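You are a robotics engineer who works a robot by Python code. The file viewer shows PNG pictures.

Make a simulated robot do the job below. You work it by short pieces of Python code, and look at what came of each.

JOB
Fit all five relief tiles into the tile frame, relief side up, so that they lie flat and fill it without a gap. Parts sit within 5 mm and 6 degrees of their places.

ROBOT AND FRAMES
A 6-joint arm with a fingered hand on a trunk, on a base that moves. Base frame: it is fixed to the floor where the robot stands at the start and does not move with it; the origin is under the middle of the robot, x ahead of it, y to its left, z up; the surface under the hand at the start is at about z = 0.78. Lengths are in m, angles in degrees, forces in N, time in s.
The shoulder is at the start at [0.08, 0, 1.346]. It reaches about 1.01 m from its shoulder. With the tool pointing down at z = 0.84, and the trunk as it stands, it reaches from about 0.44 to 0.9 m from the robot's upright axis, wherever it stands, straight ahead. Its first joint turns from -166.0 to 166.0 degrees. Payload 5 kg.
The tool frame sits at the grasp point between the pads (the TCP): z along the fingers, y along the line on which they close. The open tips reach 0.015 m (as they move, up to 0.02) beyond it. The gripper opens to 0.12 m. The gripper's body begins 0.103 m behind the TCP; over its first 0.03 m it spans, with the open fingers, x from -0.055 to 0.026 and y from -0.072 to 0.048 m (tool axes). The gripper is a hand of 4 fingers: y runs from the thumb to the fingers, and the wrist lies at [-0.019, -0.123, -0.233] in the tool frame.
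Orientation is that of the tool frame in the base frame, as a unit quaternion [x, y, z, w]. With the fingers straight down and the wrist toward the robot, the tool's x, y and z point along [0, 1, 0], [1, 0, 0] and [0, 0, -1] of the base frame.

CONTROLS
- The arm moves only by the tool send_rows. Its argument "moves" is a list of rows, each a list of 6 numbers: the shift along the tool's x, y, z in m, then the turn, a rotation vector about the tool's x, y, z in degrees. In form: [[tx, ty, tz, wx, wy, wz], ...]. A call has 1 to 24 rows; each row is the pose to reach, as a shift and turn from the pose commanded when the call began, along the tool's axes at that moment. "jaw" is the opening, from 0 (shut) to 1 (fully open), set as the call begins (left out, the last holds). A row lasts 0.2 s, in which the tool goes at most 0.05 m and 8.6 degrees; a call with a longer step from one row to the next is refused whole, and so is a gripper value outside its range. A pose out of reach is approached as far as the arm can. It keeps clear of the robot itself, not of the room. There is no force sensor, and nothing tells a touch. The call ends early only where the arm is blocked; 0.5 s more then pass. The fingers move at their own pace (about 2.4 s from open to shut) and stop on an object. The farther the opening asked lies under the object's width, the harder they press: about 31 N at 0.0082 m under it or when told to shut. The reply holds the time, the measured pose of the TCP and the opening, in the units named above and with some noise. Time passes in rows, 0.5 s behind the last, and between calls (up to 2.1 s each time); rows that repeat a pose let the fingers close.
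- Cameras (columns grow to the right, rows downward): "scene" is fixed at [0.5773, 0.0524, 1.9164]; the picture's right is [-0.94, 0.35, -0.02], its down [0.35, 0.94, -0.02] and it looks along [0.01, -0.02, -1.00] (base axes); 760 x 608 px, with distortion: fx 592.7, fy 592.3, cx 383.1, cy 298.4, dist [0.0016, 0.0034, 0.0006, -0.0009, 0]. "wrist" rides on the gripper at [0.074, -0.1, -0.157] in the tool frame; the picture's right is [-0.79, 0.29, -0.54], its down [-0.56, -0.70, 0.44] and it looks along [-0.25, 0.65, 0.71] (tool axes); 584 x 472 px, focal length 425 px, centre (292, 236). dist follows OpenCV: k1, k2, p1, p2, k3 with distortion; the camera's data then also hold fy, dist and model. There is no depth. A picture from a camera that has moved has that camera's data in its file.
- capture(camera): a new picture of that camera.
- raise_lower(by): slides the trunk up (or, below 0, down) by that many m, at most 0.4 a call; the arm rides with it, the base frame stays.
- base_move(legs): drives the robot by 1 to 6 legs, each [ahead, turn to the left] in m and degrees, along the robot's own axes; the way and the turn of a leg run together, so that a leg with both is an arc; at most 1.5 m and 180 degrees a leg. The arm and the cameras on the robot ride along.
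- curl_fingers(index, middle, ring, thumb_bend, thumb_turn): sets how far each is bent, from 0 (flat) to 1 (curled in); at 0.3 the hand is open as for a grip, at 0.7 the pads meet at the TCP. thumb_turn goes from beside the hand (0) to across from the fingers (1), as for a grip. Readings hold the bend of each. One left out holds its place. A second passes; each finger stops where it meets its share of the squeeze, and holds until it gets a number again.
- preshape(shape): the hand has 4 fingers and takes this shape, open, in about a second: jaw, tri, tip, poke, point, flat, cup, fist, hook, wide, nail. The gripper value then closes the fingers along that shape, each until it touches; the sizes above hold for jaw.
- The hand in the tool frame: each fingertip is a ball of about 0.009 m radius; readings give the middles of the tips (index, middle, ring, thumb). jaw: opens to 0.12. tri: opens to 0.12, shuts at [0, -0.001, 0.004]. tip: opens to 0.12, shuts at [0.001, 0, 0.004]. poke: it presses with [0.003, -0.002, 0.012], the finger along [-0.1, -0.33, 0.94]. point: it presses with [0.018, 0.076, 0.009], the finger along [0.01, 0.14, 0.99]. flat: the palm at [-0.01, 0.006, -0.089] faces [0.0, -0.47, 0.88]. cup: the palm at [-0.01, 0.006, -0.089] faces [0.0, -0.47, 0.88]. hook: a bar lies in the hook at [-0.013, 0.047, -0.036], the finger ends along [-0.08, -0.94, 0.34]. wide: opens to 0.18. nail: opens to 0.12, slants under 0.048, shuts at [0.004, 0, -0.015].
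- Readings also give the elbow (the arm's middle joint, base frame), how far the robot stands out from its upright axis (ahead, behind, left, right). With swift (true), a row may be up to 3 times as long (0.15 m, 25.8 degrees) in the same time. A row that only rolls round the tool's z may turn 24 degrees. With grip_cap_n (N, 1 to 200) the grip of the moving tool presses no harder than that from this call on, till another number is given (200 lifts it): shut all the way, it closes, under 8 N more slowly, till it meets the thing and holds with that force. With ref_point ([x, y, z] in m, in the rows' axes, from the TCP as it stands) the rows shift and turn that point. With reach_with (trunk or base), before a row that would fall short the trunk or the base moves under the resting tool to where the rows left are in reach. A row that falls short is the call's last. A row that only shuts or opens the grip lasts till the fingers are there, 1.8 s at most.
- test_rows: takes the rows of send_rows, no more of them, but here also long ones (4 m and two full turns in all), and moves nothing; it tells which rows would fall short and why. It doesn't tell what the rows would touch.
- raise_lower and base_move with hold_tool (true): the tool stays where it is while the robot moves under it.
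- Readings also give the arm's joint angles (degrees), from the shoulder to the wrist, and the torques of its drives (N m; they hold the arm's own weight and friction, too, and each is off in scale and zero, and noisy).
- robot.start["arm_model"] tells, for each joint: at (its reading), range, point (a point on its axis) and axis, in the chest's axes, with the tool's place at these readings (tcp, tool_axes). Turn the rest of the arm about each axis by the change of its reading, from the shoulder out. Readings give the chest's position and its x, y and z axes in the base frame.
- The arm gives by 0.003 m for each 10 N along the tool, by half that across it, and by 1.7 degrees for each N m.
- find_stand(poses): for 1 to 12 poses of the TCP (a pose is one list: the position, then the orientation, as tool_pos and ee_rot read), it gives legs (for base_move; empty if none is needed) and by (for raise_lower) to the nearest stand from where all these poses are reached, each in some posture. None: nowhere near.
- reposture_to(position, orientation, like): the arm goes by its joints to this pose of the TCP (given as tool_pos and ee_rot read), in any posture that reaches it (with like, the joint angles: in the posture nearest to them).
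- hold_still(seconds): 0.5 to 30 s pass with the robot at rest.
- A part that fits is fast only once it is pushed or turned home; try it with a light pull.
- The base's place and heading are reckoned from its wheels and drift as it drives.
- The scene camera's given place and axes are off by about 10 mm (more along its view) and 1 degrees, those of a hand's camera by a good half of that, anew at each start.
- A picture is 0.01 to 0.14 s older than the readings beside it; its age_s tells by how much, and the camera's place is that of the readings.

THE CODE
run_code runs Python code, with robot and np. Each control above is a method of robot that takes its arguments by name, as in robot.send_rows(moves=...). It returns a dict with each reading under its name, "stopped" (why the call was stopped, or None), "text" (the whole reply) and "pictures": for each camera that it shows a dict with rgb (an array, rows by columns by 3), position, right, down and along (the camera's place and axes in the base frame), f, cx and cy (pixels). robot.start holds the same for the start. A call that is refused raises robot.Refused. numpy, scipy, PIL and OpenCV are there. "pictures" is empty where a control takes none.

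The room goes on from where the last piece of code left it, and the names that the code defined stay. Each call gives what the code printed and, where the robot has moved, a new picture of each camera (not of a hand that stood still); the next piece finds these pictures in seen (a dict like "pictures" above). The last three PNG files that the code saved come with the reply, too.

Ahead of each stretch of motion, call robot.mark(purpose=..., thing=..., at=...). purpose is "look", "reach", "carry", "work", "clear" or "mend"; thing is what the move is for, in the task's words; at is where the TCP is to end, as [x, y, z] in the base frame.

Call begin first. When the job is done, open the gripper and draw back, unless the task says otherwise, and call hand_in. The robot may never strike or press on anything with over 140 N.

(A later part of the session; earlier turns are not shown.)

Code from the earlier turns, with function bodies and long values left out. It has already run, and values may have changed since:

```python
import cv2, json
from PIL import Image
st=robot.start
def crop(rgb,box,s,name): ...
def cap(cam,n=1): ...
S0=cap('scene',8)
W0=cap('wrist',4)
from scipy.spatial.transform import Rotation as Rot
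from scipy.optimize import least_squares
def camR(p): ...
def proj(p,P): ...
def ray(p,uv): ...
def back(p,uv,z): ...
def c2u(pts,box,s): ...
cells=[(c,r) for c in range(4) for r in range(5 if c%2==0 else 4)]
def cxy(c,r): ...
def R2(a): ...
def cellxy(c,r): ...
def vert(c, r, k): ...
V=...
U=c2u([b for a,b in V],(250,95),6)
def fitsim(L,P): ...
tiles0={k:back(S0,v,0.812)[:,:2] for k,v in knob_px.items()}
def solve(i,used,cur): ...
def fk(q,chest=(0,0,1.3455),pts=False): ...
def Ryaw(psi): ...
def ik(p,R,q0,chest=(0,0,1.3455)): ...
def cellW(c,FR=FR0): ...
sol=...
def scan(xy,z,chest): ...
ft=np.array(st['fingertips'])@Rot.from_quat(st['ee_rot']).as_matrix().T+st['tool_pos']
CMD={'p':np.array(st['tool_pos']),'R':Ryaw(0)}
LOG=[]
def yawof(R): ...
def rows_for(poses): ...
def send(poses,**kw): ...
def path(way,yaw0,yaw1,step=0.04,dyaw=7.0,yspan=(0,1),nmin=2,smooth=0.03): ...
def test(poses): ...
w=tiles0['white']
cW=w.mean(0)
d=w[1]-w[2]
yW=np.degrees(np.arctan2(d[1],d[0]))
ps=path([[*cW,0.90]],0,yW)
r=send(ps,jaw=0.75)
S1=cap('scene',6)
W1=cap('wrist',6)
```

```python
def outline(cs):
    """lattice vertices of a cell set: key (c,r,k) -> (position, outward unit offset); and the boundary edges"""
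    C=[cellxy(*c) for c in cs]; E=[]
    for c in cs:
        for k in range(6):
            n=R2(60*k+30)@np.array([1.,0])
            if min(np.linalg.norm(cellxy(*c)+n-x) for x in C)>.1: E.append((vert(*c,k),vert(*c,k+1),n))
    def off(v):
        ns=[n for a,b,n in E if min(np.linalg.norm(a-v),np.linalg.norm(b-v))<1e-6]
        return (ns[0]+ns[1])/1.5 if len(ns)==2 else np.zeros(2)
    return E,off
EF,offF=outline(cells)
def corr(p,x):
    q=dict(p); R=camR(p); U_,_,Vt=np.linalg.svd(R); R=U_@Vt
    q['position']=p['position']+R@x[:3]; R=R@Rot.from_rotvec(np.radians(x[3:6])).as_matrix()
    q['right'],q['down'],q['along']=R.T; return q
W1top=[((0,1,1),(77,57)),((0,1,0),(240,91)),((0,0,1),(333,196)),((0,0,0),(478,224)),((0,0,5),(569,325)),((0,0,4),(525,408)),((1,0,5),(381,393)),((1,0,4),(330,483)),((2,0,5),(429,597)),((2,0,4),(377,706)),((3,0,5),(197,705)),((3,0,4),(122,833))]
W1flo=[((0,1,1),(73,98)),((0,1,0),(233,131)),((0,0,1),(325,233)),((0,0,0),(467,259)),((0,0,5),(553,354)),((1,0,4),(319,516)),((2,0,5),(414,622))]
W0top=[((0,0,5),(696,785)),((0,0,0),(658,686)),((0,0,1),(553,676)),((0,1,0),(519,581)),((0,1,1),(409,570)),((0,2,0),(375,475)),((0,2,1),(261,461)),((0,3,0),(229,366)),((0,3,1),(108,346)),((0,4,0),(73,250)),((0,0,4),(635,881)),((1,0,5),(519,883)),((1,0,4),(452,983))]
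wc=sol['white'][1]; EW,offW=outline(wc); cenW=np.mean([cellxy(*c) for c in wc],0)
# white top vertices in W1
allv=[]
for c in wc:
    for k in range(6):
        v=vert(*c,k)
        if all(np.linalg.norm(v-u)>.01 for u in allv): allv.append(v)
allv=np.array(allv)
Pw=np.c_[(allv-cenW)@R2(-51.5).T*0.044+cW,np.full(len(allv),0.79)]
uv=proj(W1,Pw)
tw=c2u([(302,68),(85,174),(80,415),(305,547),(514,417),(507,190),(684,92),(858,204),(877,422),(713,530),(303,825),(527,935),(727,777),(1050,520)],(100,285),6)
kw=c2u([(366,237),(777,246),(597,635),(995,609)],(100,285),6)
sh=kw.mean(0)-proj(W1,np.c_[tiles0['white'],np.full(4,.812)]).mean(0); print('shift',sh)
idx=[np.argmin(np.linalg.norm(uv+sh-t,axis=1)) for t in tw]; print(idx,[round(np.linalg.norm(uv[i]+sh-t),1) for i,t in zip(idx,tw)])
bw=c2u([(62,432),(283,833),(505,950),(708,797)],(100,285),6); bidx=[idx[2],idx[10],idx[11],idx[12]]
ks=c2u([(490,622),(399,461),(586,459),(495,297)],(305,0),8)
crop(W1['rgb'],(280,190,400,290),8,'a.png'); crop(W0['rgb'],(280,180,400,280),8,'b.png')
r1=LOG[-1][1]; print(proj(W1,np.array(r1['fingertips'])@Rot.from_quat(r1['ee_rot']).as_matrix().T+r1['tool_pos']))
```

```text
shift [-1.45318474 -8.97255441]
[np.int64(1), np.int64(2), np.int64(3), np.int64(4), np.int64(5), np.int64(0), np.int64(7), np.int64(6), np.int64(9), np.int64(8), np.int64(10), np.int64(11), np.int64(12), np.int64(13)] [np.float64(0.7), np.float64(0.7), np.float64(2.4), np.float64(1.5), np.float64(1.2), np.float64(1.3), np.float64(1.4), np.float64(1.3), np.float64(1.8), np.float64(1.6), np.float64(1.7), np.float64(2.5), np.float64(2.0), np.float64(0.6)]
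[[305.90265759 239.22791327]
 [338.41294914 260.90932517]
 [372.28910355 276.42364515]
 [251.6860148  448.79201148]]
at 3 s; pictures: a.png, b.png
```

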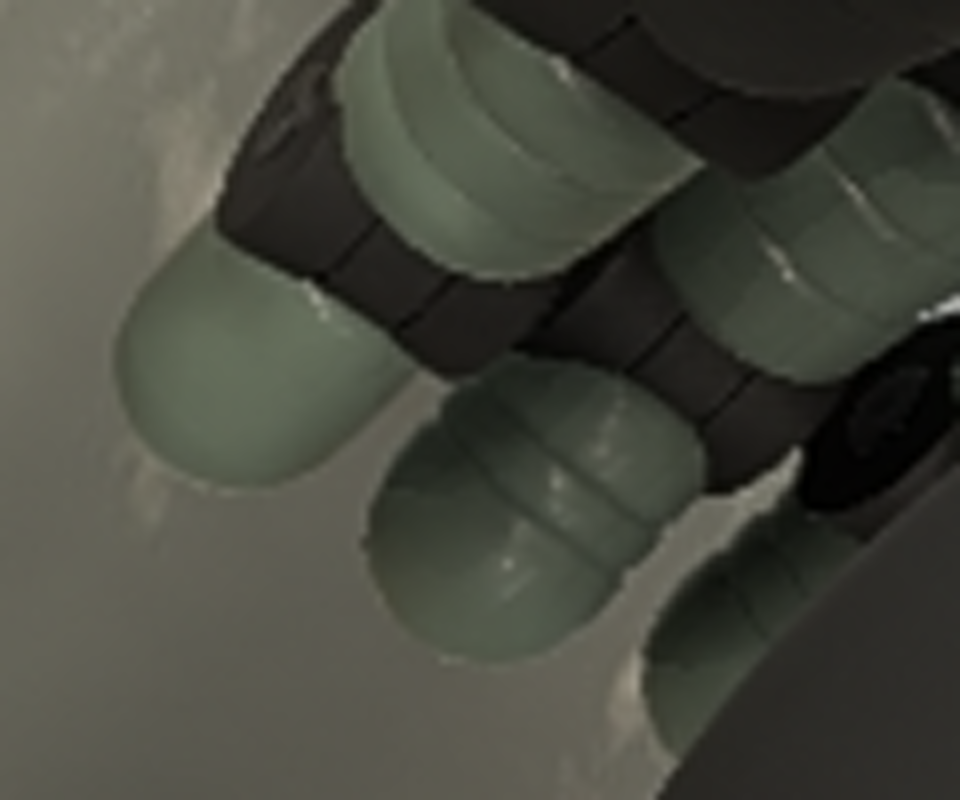

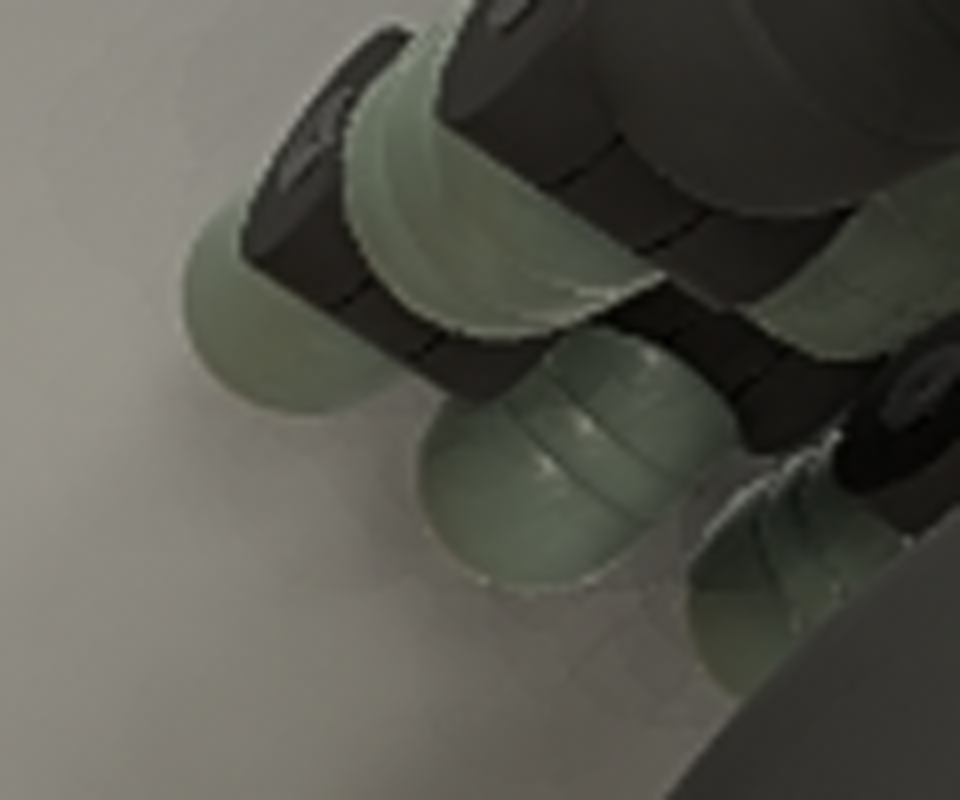

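```python
def tipsW(r): return np.array(r['fingertips'])@Rot.from_quat(r['ee_rot']).as_matrix().T+r['tool_pos']
def fpt(keys,x,z):
    v=np.array([vert(*k) for k in keys]); o=np.array([offF(a) for a in v])
    return np.c_[(v*x['pitch']+o*x['cf'])@R2(x['fyaw']).T+[x['fx'],x['fy']],np.full(len(v),z)]
def tpt(v,x,z,o=None):
    v=np.atleast_2d(v); o=np.array([offW(a) for a in v])
    return np.c_[((v-cenW)*x['pitch']-o*x['ct'])@R2(x['wyaw']).T+[x['wx'],x['wy']],np.full(len(v),z)]
names=['fx','fy','fyaw','pitch','cf','ct','zf','zfl','wx','wy','wyaw','zt','zk','z0']
x0=np.r_[0.661,-0.307,-7.7,0.044,0.001,0.0005,0.795,0.787,*cW,-51.5,0.79,0.812,0.78,np.zeros(12),np.zeros(12)]
kc=np.array([cellxy(*c) for c in wc])
def resid(v):
    x=dict(zip(names,v)); xw=v[14:20]; xs=v[20:26]
    w0=corr(corr(W0,xw),v[26:32]); w1=corr(corr(W1,xw),v[32:38]); s=corr(S0,xs); R=[]
    R.append((proj(s,fpt([a for a,b in V],x,x['zf']))-U).ravel()/0.5)
    R.append((proj(w1,fpt([a for a,b in W1top],x,x['zf']))-c2u([b for a,b in W1top],(0,0),4)).ravel()/0.4)
    R.append((proj(w1,fpt([a for a,b in W1flo],x,x['zfl']))-c2u([b for a,b in W1flo],(0,0),4)).ravel()/0.4)
    R.append((proj(w0,fpt([a for a,b in W0top],x,x['zf']))-c2u([b for a,b in W0top],(0,220),4)).ravel()/0.4)
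    R.append((proj(w1,tpt(allv[idx],x,x['zt']))-tw).ravel()/0.5)
    R.append((proj(w1,tpt(allv[bidx],x,x['z0']))-bw).ravel()/0.7)
    R.append((proj(w1,tpt(kc,x,x['zk']))-kw).ravel()/0.3)
    R.append((proj(s,tpt(kc,x,x['zk']))-ks).ravel()/0.3)
    R.append((proj(corr(W1,xw),tipsW(r1)[:2])-[(309.8,235.1),(341.1,256.8)]).ravel()/1.0)
    R.append((proj(corr(W0,xw),tipsW(st)[:2])-[(317.3,216.2),(346.7,238.8)]).ravel()/1.0)
    R.append((proj(s,tipsW(r1)[[0,3]])-c2u([(234,325),(740,297)],(305,0),8)).ravel()/0.8)
    R.append(np.r_[xw[:3]/0.004,xw[3:]/0.4,xs[:3]/[.007,.007,.012],xs[3:]/0.7,v[26:29]/.0005,v[29:32]/.07,v[32:35]/.0005,v[35:38]/.07,(x['z0']-0.78)/0.01])
    return R
sB=least_squares(lambda v:np.concatenate(resid(v)),x0,x_scale='jac',loss='soft_l1')
sd=np.sqrt(np.diag(np.linalg.inv(sB.jac.T@sB.jac)))
for n,a,b in zip(names,sB.x,sd): print(n,round(a,5),round(b,5))
print(sB.x[14:20].round(4),sd[14:20].round(4)); print(sB.x[20:26].round(4),sd[20:26].round(4)); print([round(float(np.sqrt((a**2).mean())),2) for a in resid(sB.x)])
X=dict(zip(names,sB.x)); XW=sB.x[14:20].copy(); XS=sB.x[20:26].copy()
```

```text
fx 0.66137 0.00137
fy -0.30175 0.00115
fyaw -7.2388 0.2528
pitch 0.04389 0.00018
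cf 0.00076 0.00016
ct 0.00064 0.00013
zf 0.80307 0.00197
zfl 0.79389 0.00201
wx 0.46493 0.0009
wy -0.40473 0.00118
wyaw -50.58707 0.27337
zt 0.79236 0.00197
zk 0.81304 0.00189
z0 0.78648 0.00211
[-2.000e-04  1.500e-03  1.800e-03 -2.883e-01 -4.005e-01 -5.837e-01] [0.0011 0.0007 0.0017 0.1606 0.2586 0.1811]
[ 0.003  -0.0029  0.0034 -0.1647 -0.0917 -0.3839] [0.006  0.0058 0.0045 0.3054 0.32   0.2526]
[0.71, 0.91, 1.36, 1.22, 0.86, 1.27, 0.43, 0.46, 0.51, 0.72, 1.27, 0.49]
at 3 s; pictures: none, as the robot has not moved
```

```python
w1c=corr(corr(W1,XW),sB.x[32:38])
K3=tpt(kc,X,0)
def fitcirc(k,pts):
    uv=c2u(pts,(100,285),6)
    f=lambda y:np.linalg.norm(back(w1c,uv,y[1])[:,:2]-K3[k,:2],axis=1)-y[0]
    s=least_squares(f,[0.01,0.80]); return (s.x[0]*1e3).round(1),((s.x[1]-X['zt'])*1e3).round(1),(s.fun*1e3).round(1)
print('base',fitcirc(0,[(123,300),(300,470),(476,300),(290,118)]),fitcirc(2,[(343,680),(520,482),(510,868)]))
print('top',fitcirc(0,[(257,240),(365,348),(467,240),(365,138)]),fitcirc(2,[(492,640),(590,765),(692,630),(595,525)]))
print('hole',fitcirc(0,[(305,237),(366,297),(427,237),(366,177)]))
im=W1['rgb'][295:370,110:190].astype(np.float32).mean(2)
im=cv2.resize(im,None,fx=13,fy=13,interpolation=cv2.INTER_CUBIC); g=im-cv2.GaussianBlur(im,(0,0),30)*0.8
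g=np.clip((g-g.mean())*7+128,0,255).astype(np.uint8); Image.fromarray(g).save('a.png')
im=W1['rgb'][305:372,182:250].astype(np.float32).mean(2)
im=cv2.resize(im,None,fx=13,fy=13,interpolation=cv2.INTER_CUBIC); g=im-cv2.GaussianBlur(im,(0,0),30)*0.8
g=np.clip((g-g.mean())*7+128,0,255).astype(np.uint8); Image.fromarray(g).save('b.png')
```

```text
base (np.float64(18.0), np.float64(2.0), array([-0. ,  0. , -0.3,  0.3])) (np.float64(18.3), np.float64(1.7), array([-0.1, -0. ,  0.1]))
top (np.float64(10.3), np.float64(19.8), array([-0.2,  0.2, -0. , -0. ])) (np.float64(10.5), np.float64(19.4), array([-0.6,  0.9, -0.2, -0.1]))
hole (np.float64(5.9), np.float64(21.0), array([ 0. , -0.1, -0. ,  0. ]))
at 3 s; pictures: a.png, b.png
```

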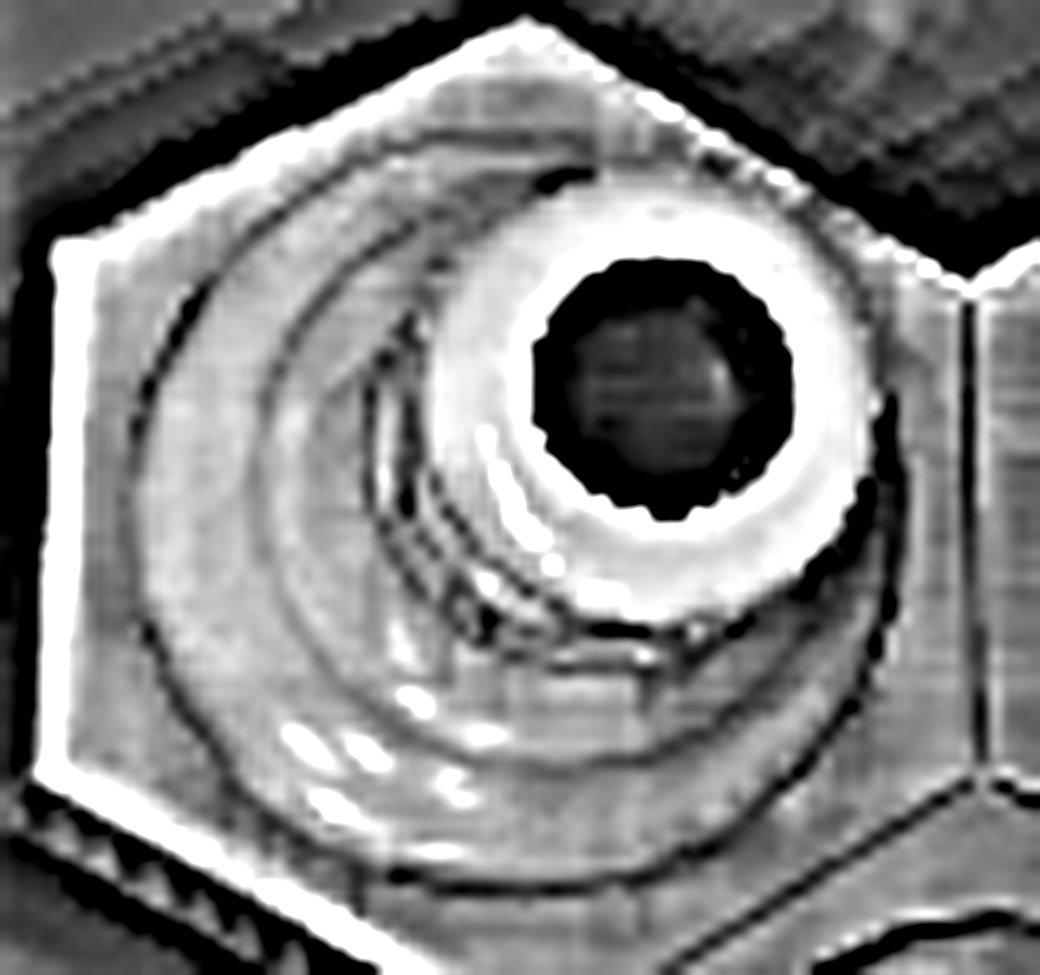

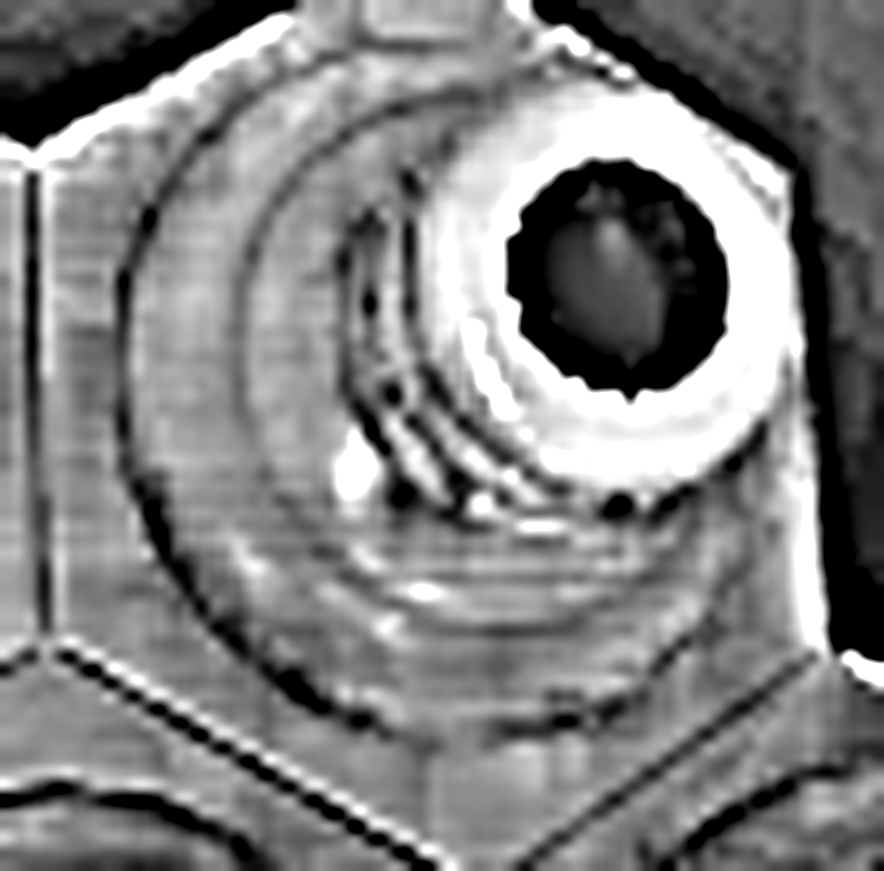

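```python
def fitcirc2(k,pts,box):
    uv=c2u(pts,box,13)
    f=lambda y:np.linalg.norm(back(w1c,uv,y[1])[:,:2]-K3[k,:2],axis=1)-y[0]
    s=least_squares(f,[0.01,0.80]); return float((s.x[0]*1e3).round(1)),float(((s.x[1]-X['zt'])*1e3).round(1)),(s.fun*1e3).round(1)
b=(110,295)
print(fitcirc2(0,[(135,480),(200,295),(470,135),(530,888),(150,640),(905,500),(800,770)],b))
print(fitcirc2(0,[(260,470),(290,340),(420,222),(320,650),(550,768),(740,700)],b))
print(fitcirc2(0,[(370,390),(375,510),(480,630),(620,678),(680,665)],b))
print(fitcirc2(0,[(410,330),(410,450),(450,520),(540,605),(640,632),(730,625),(815,570)],b))
b=(182,305)
print(fitcirc2(1,[(120,350),(150,215),(400,45),(290,685),(560,720),(150,510)],b))
print(fitcirc2(1,[(238,360),(280,190),(450,97),(320,550),(500,630),(680,570)],b))
print(fitcirc2(1,[(345,270),(345,380),(400,490),(500,545)],b))
print(fitcirc2(1,[(410,180),(410,300),(430,385),(520,480),(620,505),(735,462)],b))
```

```text
(18.1, 1.5, array([-0.1,  0.1,  0.1, -0.2,  0.2,  0. , -0.1]))
(13.6, 6.1, array([ 0.1,  0.3,  0.1, -0. , -0.1, -0.3]))
(11.2, 13.9, array([-0.1,  0.2, -0.2,  0.2, -0. ]))
(10.8, 19.3, array([ 0.3,  0.2, -0.2, -0.1, -0.1,  0.1, -0.1]))
(18.0, 1.4, array([ 0. ,  0.2,  0.1,  0. , -0.3, -0.1]))
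(14.0, 6.4, array([-0. ,  0.1, -0.3,  0.1, -0.2,  0.4]))
(10.3, 9.7, array([-0.3, -0.2,  0.2,  0.3]))
(10.8, 19.1, array([ 0.4, -0.4,  0. ,  0.1, -0.1, -0.1]))
at 3 s; pictures: none, as the robot has not moved
```

```python
r=robot.preshape(shape='tri'); print(r['opening'],r['bend'],r['fingertips'])
cW=np.array([X['wx'],X['wy']]); aW=X['wyaw']+30   # heading of the line from the thumb's knob to the fingers' knob
yW=aW+2.2
def tcp_for(mid,yaw,off=(-0.0016,0.0017)):
    return np.array(mid)-Ryaw(yaw)[:2,:2]@np.array(off)
print(aW,yW,Ryaw(yW)@np.array([-0.003,0.0796,0]))
```

```text
0.1136 [0.3, 0.3, 0.92, 0.34, 0.98] [[0.0113, 0.0672, 0.0037], [-0.0109, 0.0693, 0.005], [-0.0331, -0.0091, -0.06], [0.0003, -0.0689, 0.0028]]
-20.587070267729963 -18.387070267729964 [ 0.07458989 -0.02795546  0.        ]
at 4 s; pictures: scene, wrist
```

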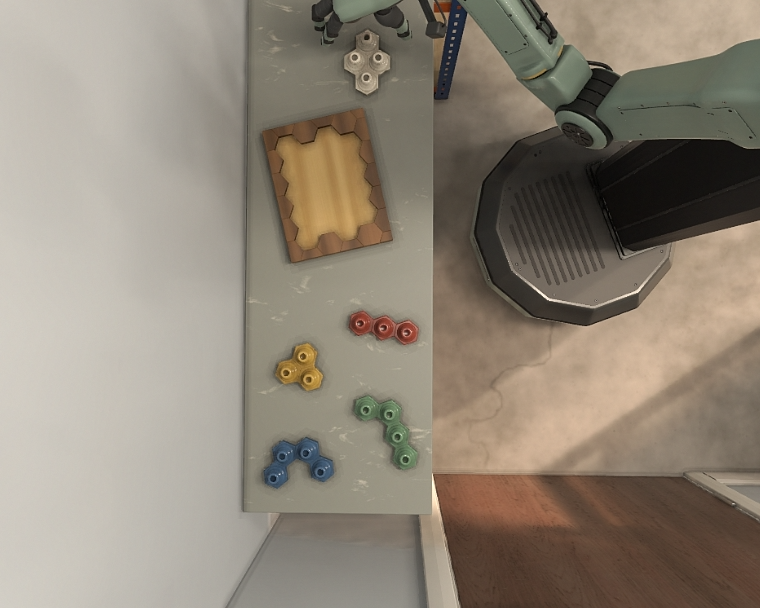

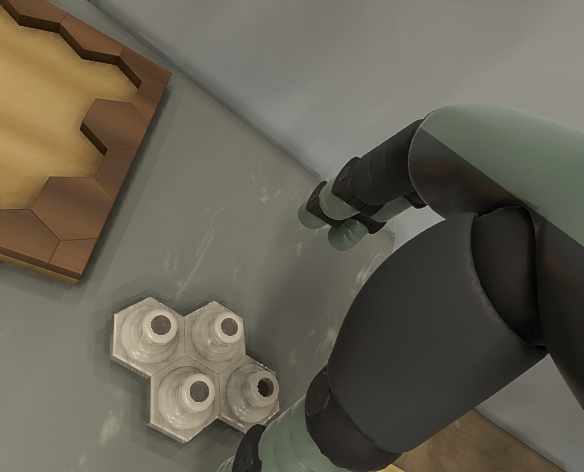

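```python
W1b=cap('wrist',4); r1b=r
OFF=(0.0,0.0017)
yW=aW
pW=tcp_for(cW,yW,OFF)
r2=send(path([[*pW,0.843]],yawof(CMD['R']),yW,step=0.02,nmin=5),jaw=0.66); print(r2['fingertips'],r2['bend'])
W2=cap('wrist',6); S2=cap('scene',4)
crop(W2['rgb'],(150,225,380,450),5,'a.png')
```

```text
t 5.0 stopped None pos [0.4626, -0.4043, 0.8417] err mm [-0.7 -0.2 -1.3] rot err [-0.09 -0.07 -0.1 ] open 0.0809
[[0.0111, 0.0485, 0.0051], [-0.012, 0.0489, 0.0058], [-0.0322, -0.0077, -0.0661], [-0.0002, -0.05, 0.0033]] [0.43, 0.43, 0.95, 0.43, 0.99]
at 5 s; pictures: scene, wrist, a.png
```

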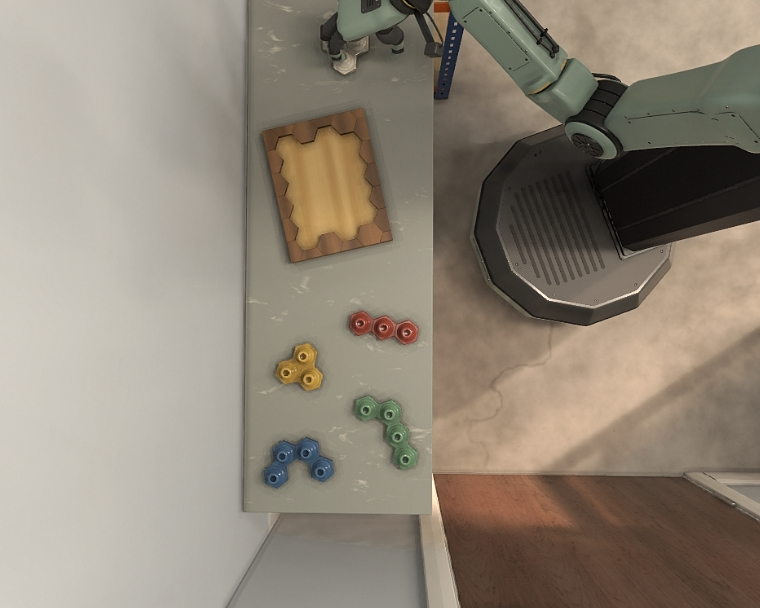

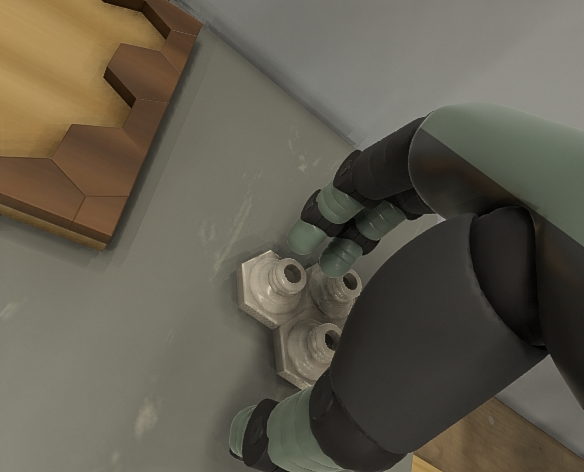

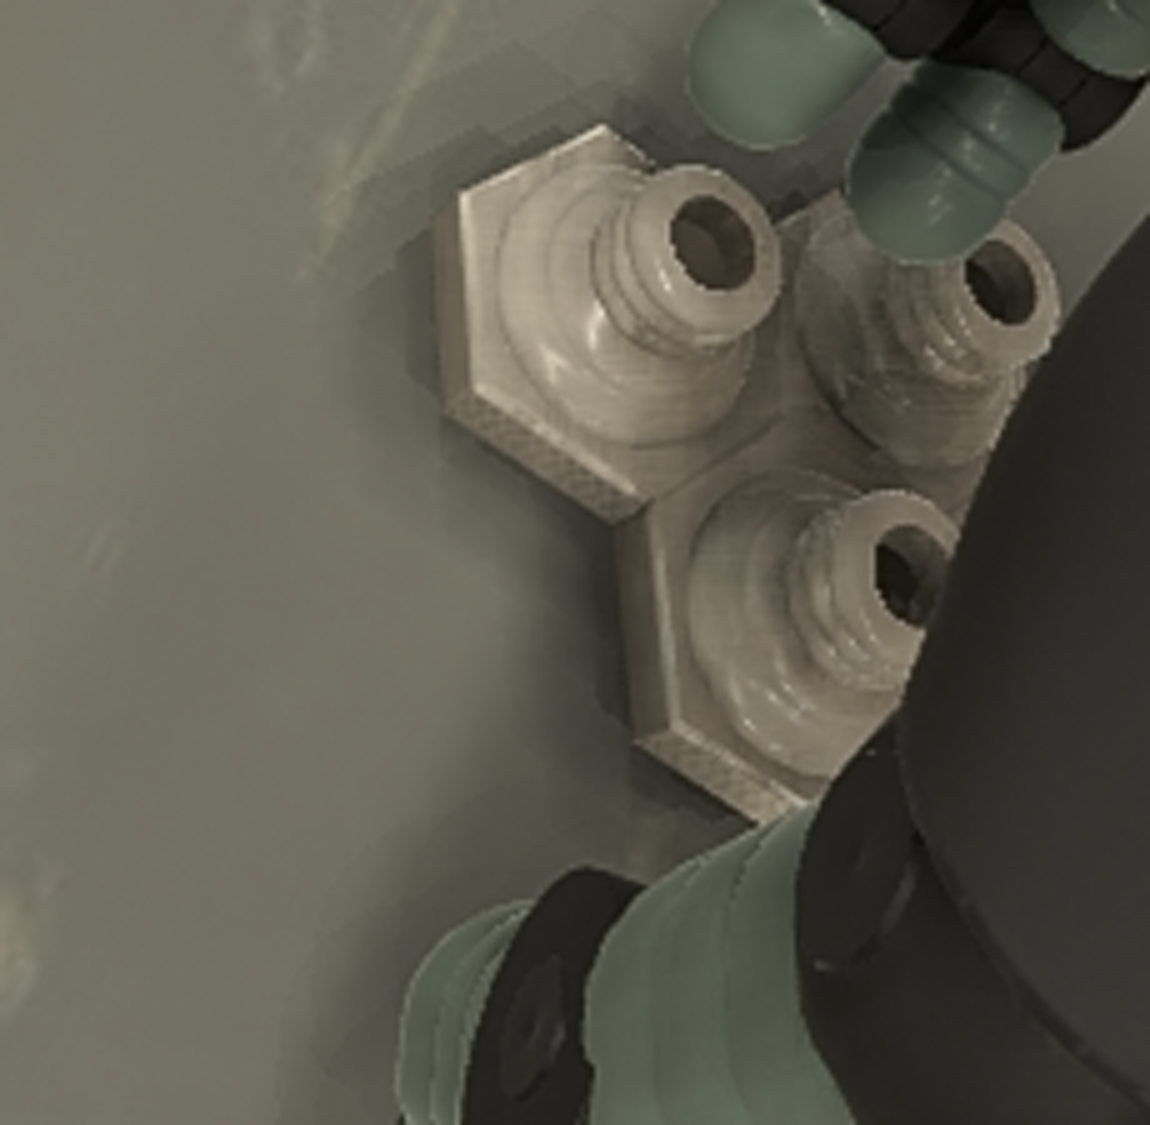

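```python
crop(S2['rgb'],(290,0,450,120),7,'a.png')
d=np.abs(S2['rgb'].astype(int)-S1['rgb'].astype(int)).max(2); Image.fromarray(np.clip(d*4,0,255).astype(np.uint8)).save('b.png')
crop(W2['rgb'],(0,0,220,270),4,'c.png')
w2c=corr(W2,XW)
k2=c2u([(712,242),(1000,283)],(150,225),5)
print(back(w2c,k2,X['zk']), tpt(kc,X,X['zk']))
t2=c2u([(604,124),(461,192),(472,392),(646,503),(671,733)],(150,225),5)
P=back(w2c,t2,X['zt']); print(P, np.linalg.norm(np.diff(P,axis=0),axis=1)); print(tpt(allv[[1,2,3,4,10]],X,X['zt']))
print(r2['text'])
```

```text
[[ 0.50615412 -0.42009617  0.81303834]
 [ 0.51208357 -0.46364515  0.81303834]] [[ 0.4782956  -0.36914123  0.81303834]
 [ 0.48547452 -0.4124449   0.81303834]
 [ 0.44438298 -0.39701019  0.81303834]
 [ 0.4515619  -0.44031386  0.81303834]]
[[ 0.53058877 -0.41696371  0.7923592 ]
 [ 0.51525472 -0.3975376   0.7923592 ]
 [ 0.49032534 -0.40070285  0.7923592 ]
 [ 0.48163882 -0.42429573  0.7923592 ]
 [ 0.45558061 -0.42813302  0.7923592 ]] [0.02474888 0.02512952 0.02514119 0.02633923]
[[ 0.50256924 -0.36511712  0.7923592 ]
 [ 0.48694745 -0.34610758  0.7923592 ]
 [ 0.4626738  -0.35013169  0.7923592 ]
 [ 0.45376257 -0.3738559   0.7923592 ]
 [ 0.42876118 -0.37800065  0.7923592 ]]
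time: 5.0
tool_pos: [0.4626, -0.4043, 0.8417]
ee_rot: [0.823, 0.569, 0.0, 0.001]
opening: 0.0809
shape: tri
bend: [0.43, 0.43, 0.95, 0.43, 0.99]
fingertips: [[0.0111, 0.0485, 0.0051], [-0.012, 0.0489, 0.0058], [-0.0322, -0.0077, -0.0661], [-0.0002, -0.05, 0.0033]]
joint angles: [55.4, 14.3, 0.0, 102.0, 19.9, -84.7, -30.8]
joint torques: [1.44, 16.45, 0.09, 7.33, 0.53, 1.48, -0.19]
elbow: [0.1588, -0.1127, 0.9587]
joints allow a turn about the tool's z of: [120.0, -80.0]
trunk travel left (down, up): [-0.625, 0.215]
robot x, y, heading: [-0.0018, -0.0011, 0.2]
stands out: [0.542, 0.296, 0.338, 0.471]
chest position: [-0.0008, 0.0, 1.3455]
chest axes: [[1.0, 0.0, 0.0], [0.0, 1.0, 0.0001], [0.0, -0.0001, 1.0]]
at 5 s; pictures: a.png, b.png, c.png
```

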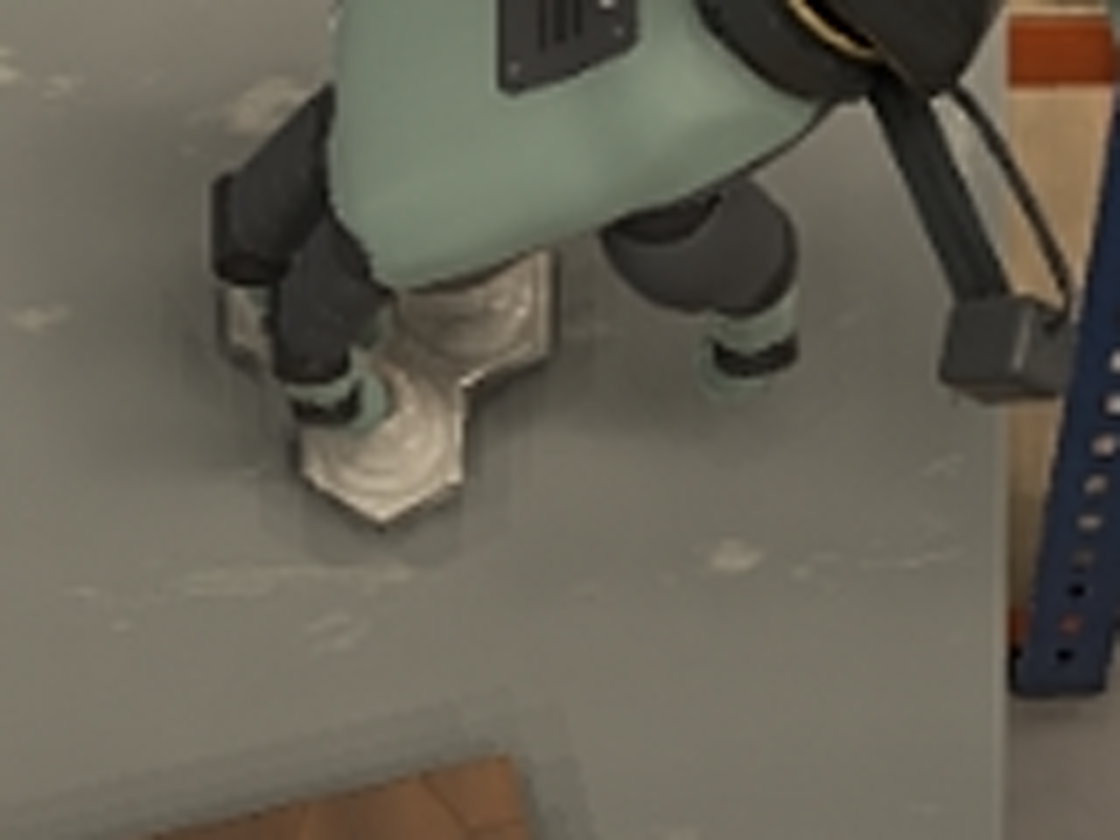

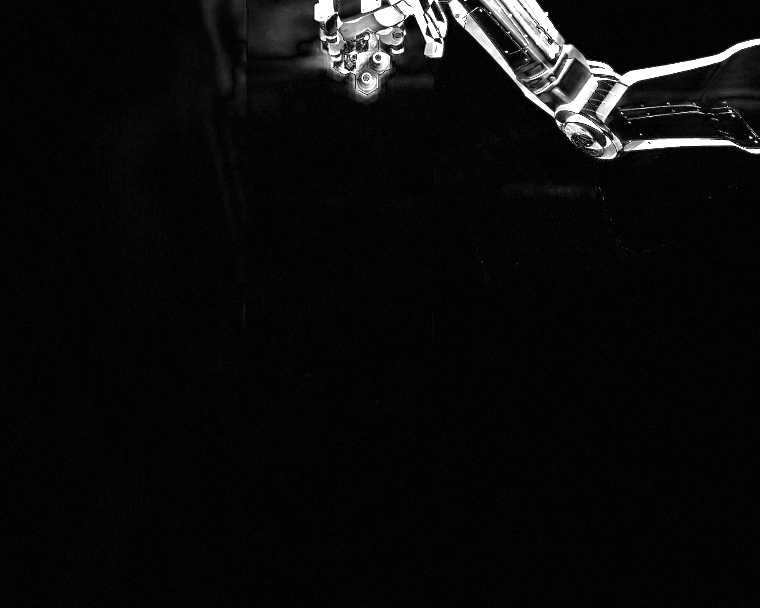

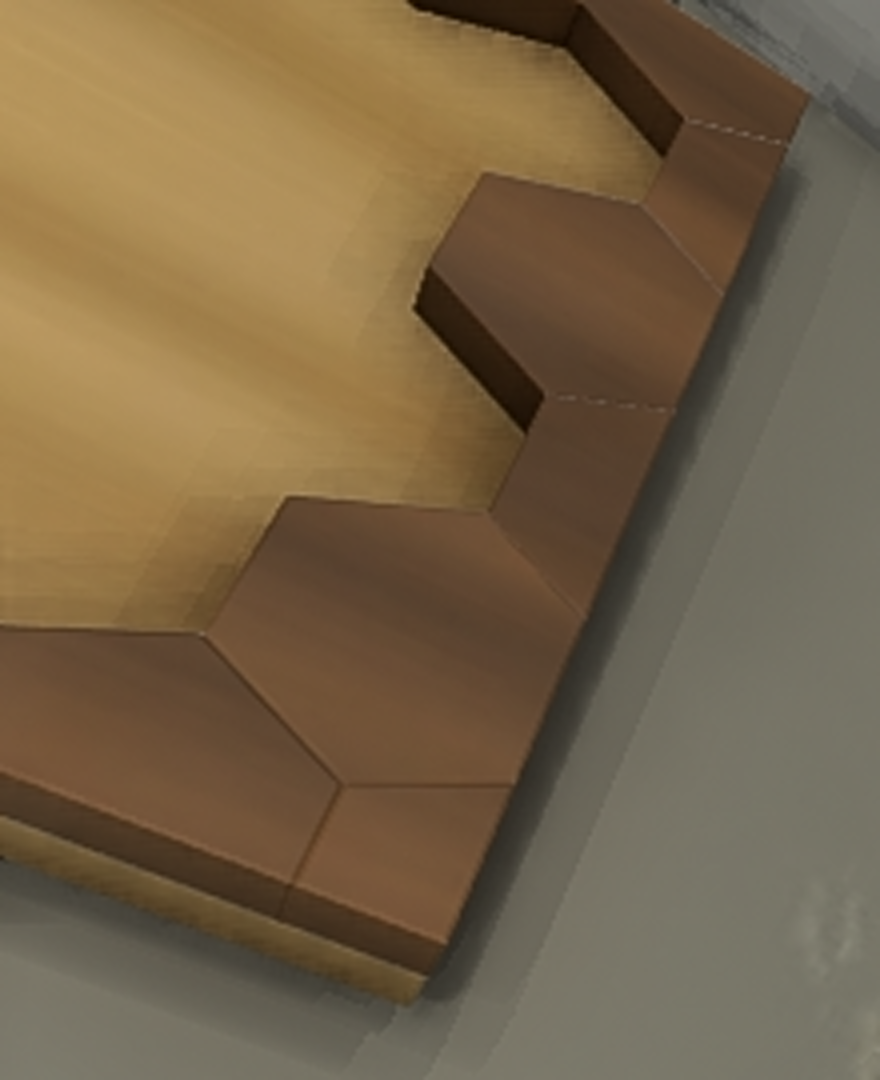

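```python
from scipy.ndimage import map_coordinates
G={'pitch':0.0439,'cf':0.0008,'dep':0.009,'ct':0.0006,'th':0.0075,'hk':0.0277,'rh':0.0059,'rb':0.018,'hb':0.0085}
TC={k:np.array([cellxy(*c) for c in sol[k][1]]) for k in sol}
TCEN={k:TC[k].mean(0) for k in sol}
TOUT={k:outline(sol[k][1]) for k in sol}
def poseM(v): # x,y,z,yaw,tiltx,tilty
    return Rot.from_rotvec(np.radians([v[4],v[5],0])).as_matrix()@Rot.from_euler('z',v[3],degrees=True).as_matrix(),np.array(v[:3])
# a sample: lattice xy, normal xy, kind ; kinds: 0 frame top,1 frame floor,2 hole rim,3 foot ring,4 plate bottom edge,5 plate top edge (far side)
def frame_samples(n=7):
    o=[]
    for a,b,nn in EF:
        for t in np.linspace(.14,.86,n):
            for kind in(0,1): o.append([*(a+(b-a)*t),*nn,kind])
    return np.array(o)
def tile_samples(k,n=6,m=28):
    o=[]
    for a,b,nn in TOUT[k][0]:
        for t in np.linspace(.15,.85,n):
            for kind in(4,5): o.append([*(a+(b-a)*t-TCEN[k]),*nn,kind])
    for c in TC[k]:
        for t in np.arange(m)*2*np.pi/m:
            for kind in(2,3): o.append([*(c-TCEN[k]),np.cos(t),np.sin(t),kind])
    return np.array(o)
FS=frame_samples(); TS={k:tile_samples(k) for k in sol}
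def s3d(S,pose,g):
    kind=S[:,4].astype(int)
    off=np.array([g['cf'],g['cf'],g['rh'],g['rb'],-g['ct'],-g['ct']])[kind]
    z=np.array([g['dep'],0,g['hk'],g['hb'],0,g['th']])[kind]
    P=np.c_[S[:,:2]*g['pitch']+S[:,2:4]*off[:,None],z]; R,t=poseM(pose)
    return P@R.T+t, np.c_[-S[:,3],S[:,2],0*z]@R.T, np.c_[S[:,2:4],0*z]@R.T
def hexd(xy): # hexagon "radius" (flats at 30+60k)
    return np.max(np.abs(np.stack([xy@np.array([np.cos(a),np.sin(a)]) for a in np.radians([30,90,150])],-1)),-1)
def hidden(P,cam,objs,g,margin=0.0008):
    d=cam['position']-P; d/=np.linalg.norm(d,axis=1)[:,None]
    Q=P[:,None,:]+d[:,None,:]*np.r_[np.arange(0.0025,0.06,0.001),np.arange(0.06,0.2,0.002)][None,:,None]; h=np.zeros(len(P),bool)
    for k,pose in objs.items():
        R,t=poseM(pose); q=(Q-t)@R; z=q[...,2]
        if k=='frame':
            dm=np.min([hexd(q[...,:2]-cellxy(*c)*g['pitch']) for c in cells],0)
            h|=((z<g['dep']-.0003)&(z>0)&(dm>g['pitch']/2+g['cf']+.0003)&(dm<0.045)).any(1); continue
        rr=np.interp(z,[0,g['th'],g['th']+.0025,g['th']+.006,g['th']+.011,g['hk']],[0,.0165,.0165,.014,.0108,.0108])+margin
        for c in TC[k]-TCEN[k]:
            xy=q[...,:2]-c*g['pitch']
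            h|=((z>g['hb']+.001)&(z<g['hk']-.0003)&(np.linalg.norm(xy,axis=-1)<rr)).any(1)
            h|=((z>0)&(z<g['th']-.0003)&(hexd(xy)<g['pitch']/2-g['ct']-.0002)).any(1)
    return h
def measure(pic,cam,k,objs,g,rng=3.0,mask=None,kinds=None,thr=3.0):
    S=FS if k=='frame' else TS[k]
    P,T,N=s3d(S,objs[k],g); kind=S[:,4].astype(int); uv=proj(cam,P)
    v=cam['position']-P; face=(N*v).sum(1)/np.linalg.norm(v,axis=1)
    H,Wd=pic['rgb'].shape[:2]; ok=(uv[:,0]>4)&(uv[:,0]<Wd-5)&(uv[:,1]>4)&(uv[:,1]<H-5)&(((P-cam['position'])@cam['along'])>0.05)
    scale=cam['f']/np.linalg.norm(v,axis=1); wall=np.abs(face)*g['dep']*scale
    ok&=~((kind==1)&((face>0)|(wall<3)))&~((kind==0)&(face<0)&(wall<3))&~((kind==4)&((face<0)|(wall<3)))&~((kind==5)&(face>-0.03))
    if kinds is not None: ok&=np.isin(kind,kinds)
    if mask is not None:
        ui=np.clip(uv.round().astype(int),0,[Wd-1,H-1]); ok&=~mask[ui[:,1],ui[:,0]]
    ii=np.where(ok)[0]
    if len(ii)==0: return S[:0],np.zeros((0,2)),np.zeros((0,2))
    ii=ii[~hidden(P[ii],cam,objs,g)]
    t=proj(cam,P[ii]+T[ii]*1e-4)-uv[ii]; t/=np.linalg.norm(t,axis=1)[:,None]; n=np.c_[t[:,1],-t[:,0]]
    n*=np.sign(((proj(cam,P[ii]+N[ii]*1e-4)-uv[ii])*n).sum(1))[:,None]
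    im=cv2.GaussianBlur(pic['rgb'].astype(np.float32),(0,0),0.6); s=np.arange(-rng-1,rng+1.01,0.25)
    prof=0
    for dt in(-1,0,1):
        xy=uv[ii][:,None,:]+n[:,None,:]*s[None,:,None]+t[:,None,:]*dt
        prof=prof+np.stack([map_coordinates(im[...,c],[xy[...,1],xy[...,0]],order=1,mode='nearest') for c in range(3)],-1)/3
    dg=prof[:,4:]-prof[:,:-4]; sm=s[2:-2]; sc_=np.linalg.norm(dg,axis=2); L=prof.mean(2); kk=kind[ii]
    dl=dg.mean(2)
    sc_=np.where((kk==2)[:,None],np.maximum(dl,0)*1.7,sc_)
    sc_=np.where((kk==1)[:,None],np.maximum(-dl,0)*1.7,sc_)
    sc_=np.where(((kk==0)&(face[ii]<0))[:,None],np.maximum(dl,0)*1.7,sc_)
    sc_=np.where(((kk==0)&(face[ii]>=0))[:,None],np.maximum(-dl,0)*1.7,sc_)
    val=np.zeros_like(sc_); val[:,3:-3]=(L[:,10:]+L[:,:-10])/2-L[:,5:-5]
    sc_=np.where((kk==3)[:,None],np.maximum(val,0)*2,sc_)
    j=(sc_*np.exp(-(sm/(1.5*rng))**2)).argmax(1); good=(j>1)&(j<len(sm)-2); j=np.clip(j,2,len(sm)-3); a=np.arange(len(j))
    y0,y1,y2=sc_[a,j-2],sc_[a,j],sc_[a,j+2]; den=y0-2*y1+y2; good&=(y1>thr)&(den<0)
    o=sm[j]+0.5*np.clip(0.5*(y0-y2)/np.where(den<0,den,-1),-1,1)
    return S[ii][good],(uv[ii]+n*o[:,None])[good],n[good]
KW=np.array([1,1,1,.6,.4,.4])
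def eres(m,cam,pose,g):
    S,q,n=m
    if len(S)==0: return np.zeros(0)
    return ((proj(cam,s3d(S,pose,g)[0])-q)*n).sum(1)*KW[S[:,4].astype(int)]
def overlay(pic,cam,objs,g,box,s,name,ms=()):
    x0,y0,x1,y1=box; im=cv2.resize(pic['rgb'][y0:y1,x0:x1],None,fx=s,fy=s,interpolation=cv2.INTER_CUBIC).copy()
    f=lambda u:tuple(((u-[x0,y0]+.5)*s-.5).round().astype(int).tolist())
    for k,m in ms:
        for u in m[1]: cv2.circle(im,f(u),2,(255,0,255),-1)
        for u in proj(cam,s3d(m[0],objs[k],g)[0]) if len(m[0]) else []: cv2.circle(im,f(u),1,(0,255,255),-1)
    Image.fromarray(im).save(name)
def handmask(r,cam,pic=None):
    m=np.zeros((472,584),np.uint8)
    cv2.fillPoly(m,[np.array([(584,110),(470,95),(420,112),(345,150),(295,215),(325,265),(365,265),(338,330),(325,368),(270,398),(225,415),(222,472),(584,472)])],1)
    for t in tipsW(r)[[0,1,3]]:
        u=proj(cam,t)[0]; rad=cam['f']*0.0095/((t-cam['position'])@cam['along'])
        cv2.circle(m,tuple(u.round().astype(int).tolist()),int(rad+3),1,-1)
        if t is not None and u[1]<380: cv2.line(m,tuple(u.round().astype(int).tolist()),(int(u[0]+40),int(u[1]-45)),1,int(2*rad+8))
    return m.astype(bool)
FP=np.array([X['fx'],X['fy'],X['zfl'],X['fyaw'],0,0])
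WA=np.array([X['wx'],X['wy'],0.7853,X['wyaw'],0,0]); WB=WA+[0.0273,-0.051,0,-1,0,0]
m1=measure(W2,w2c,'frame',{'frame':FP},G,4); m2=measure(W2,w2c,'white',{'white':WB},G,4,handmask(r2,w2c))
overlay(W2,w2c,{'frame':FP},G,(0,0,220,270),4,'a.png',[('frame',m1)]); overlay(W2,w2c,{'white':WB},G,(220,230,380,400),6,'b.png',[('white',m2)])
```

```text
at 5 s; pictures: a.png, b.png
```

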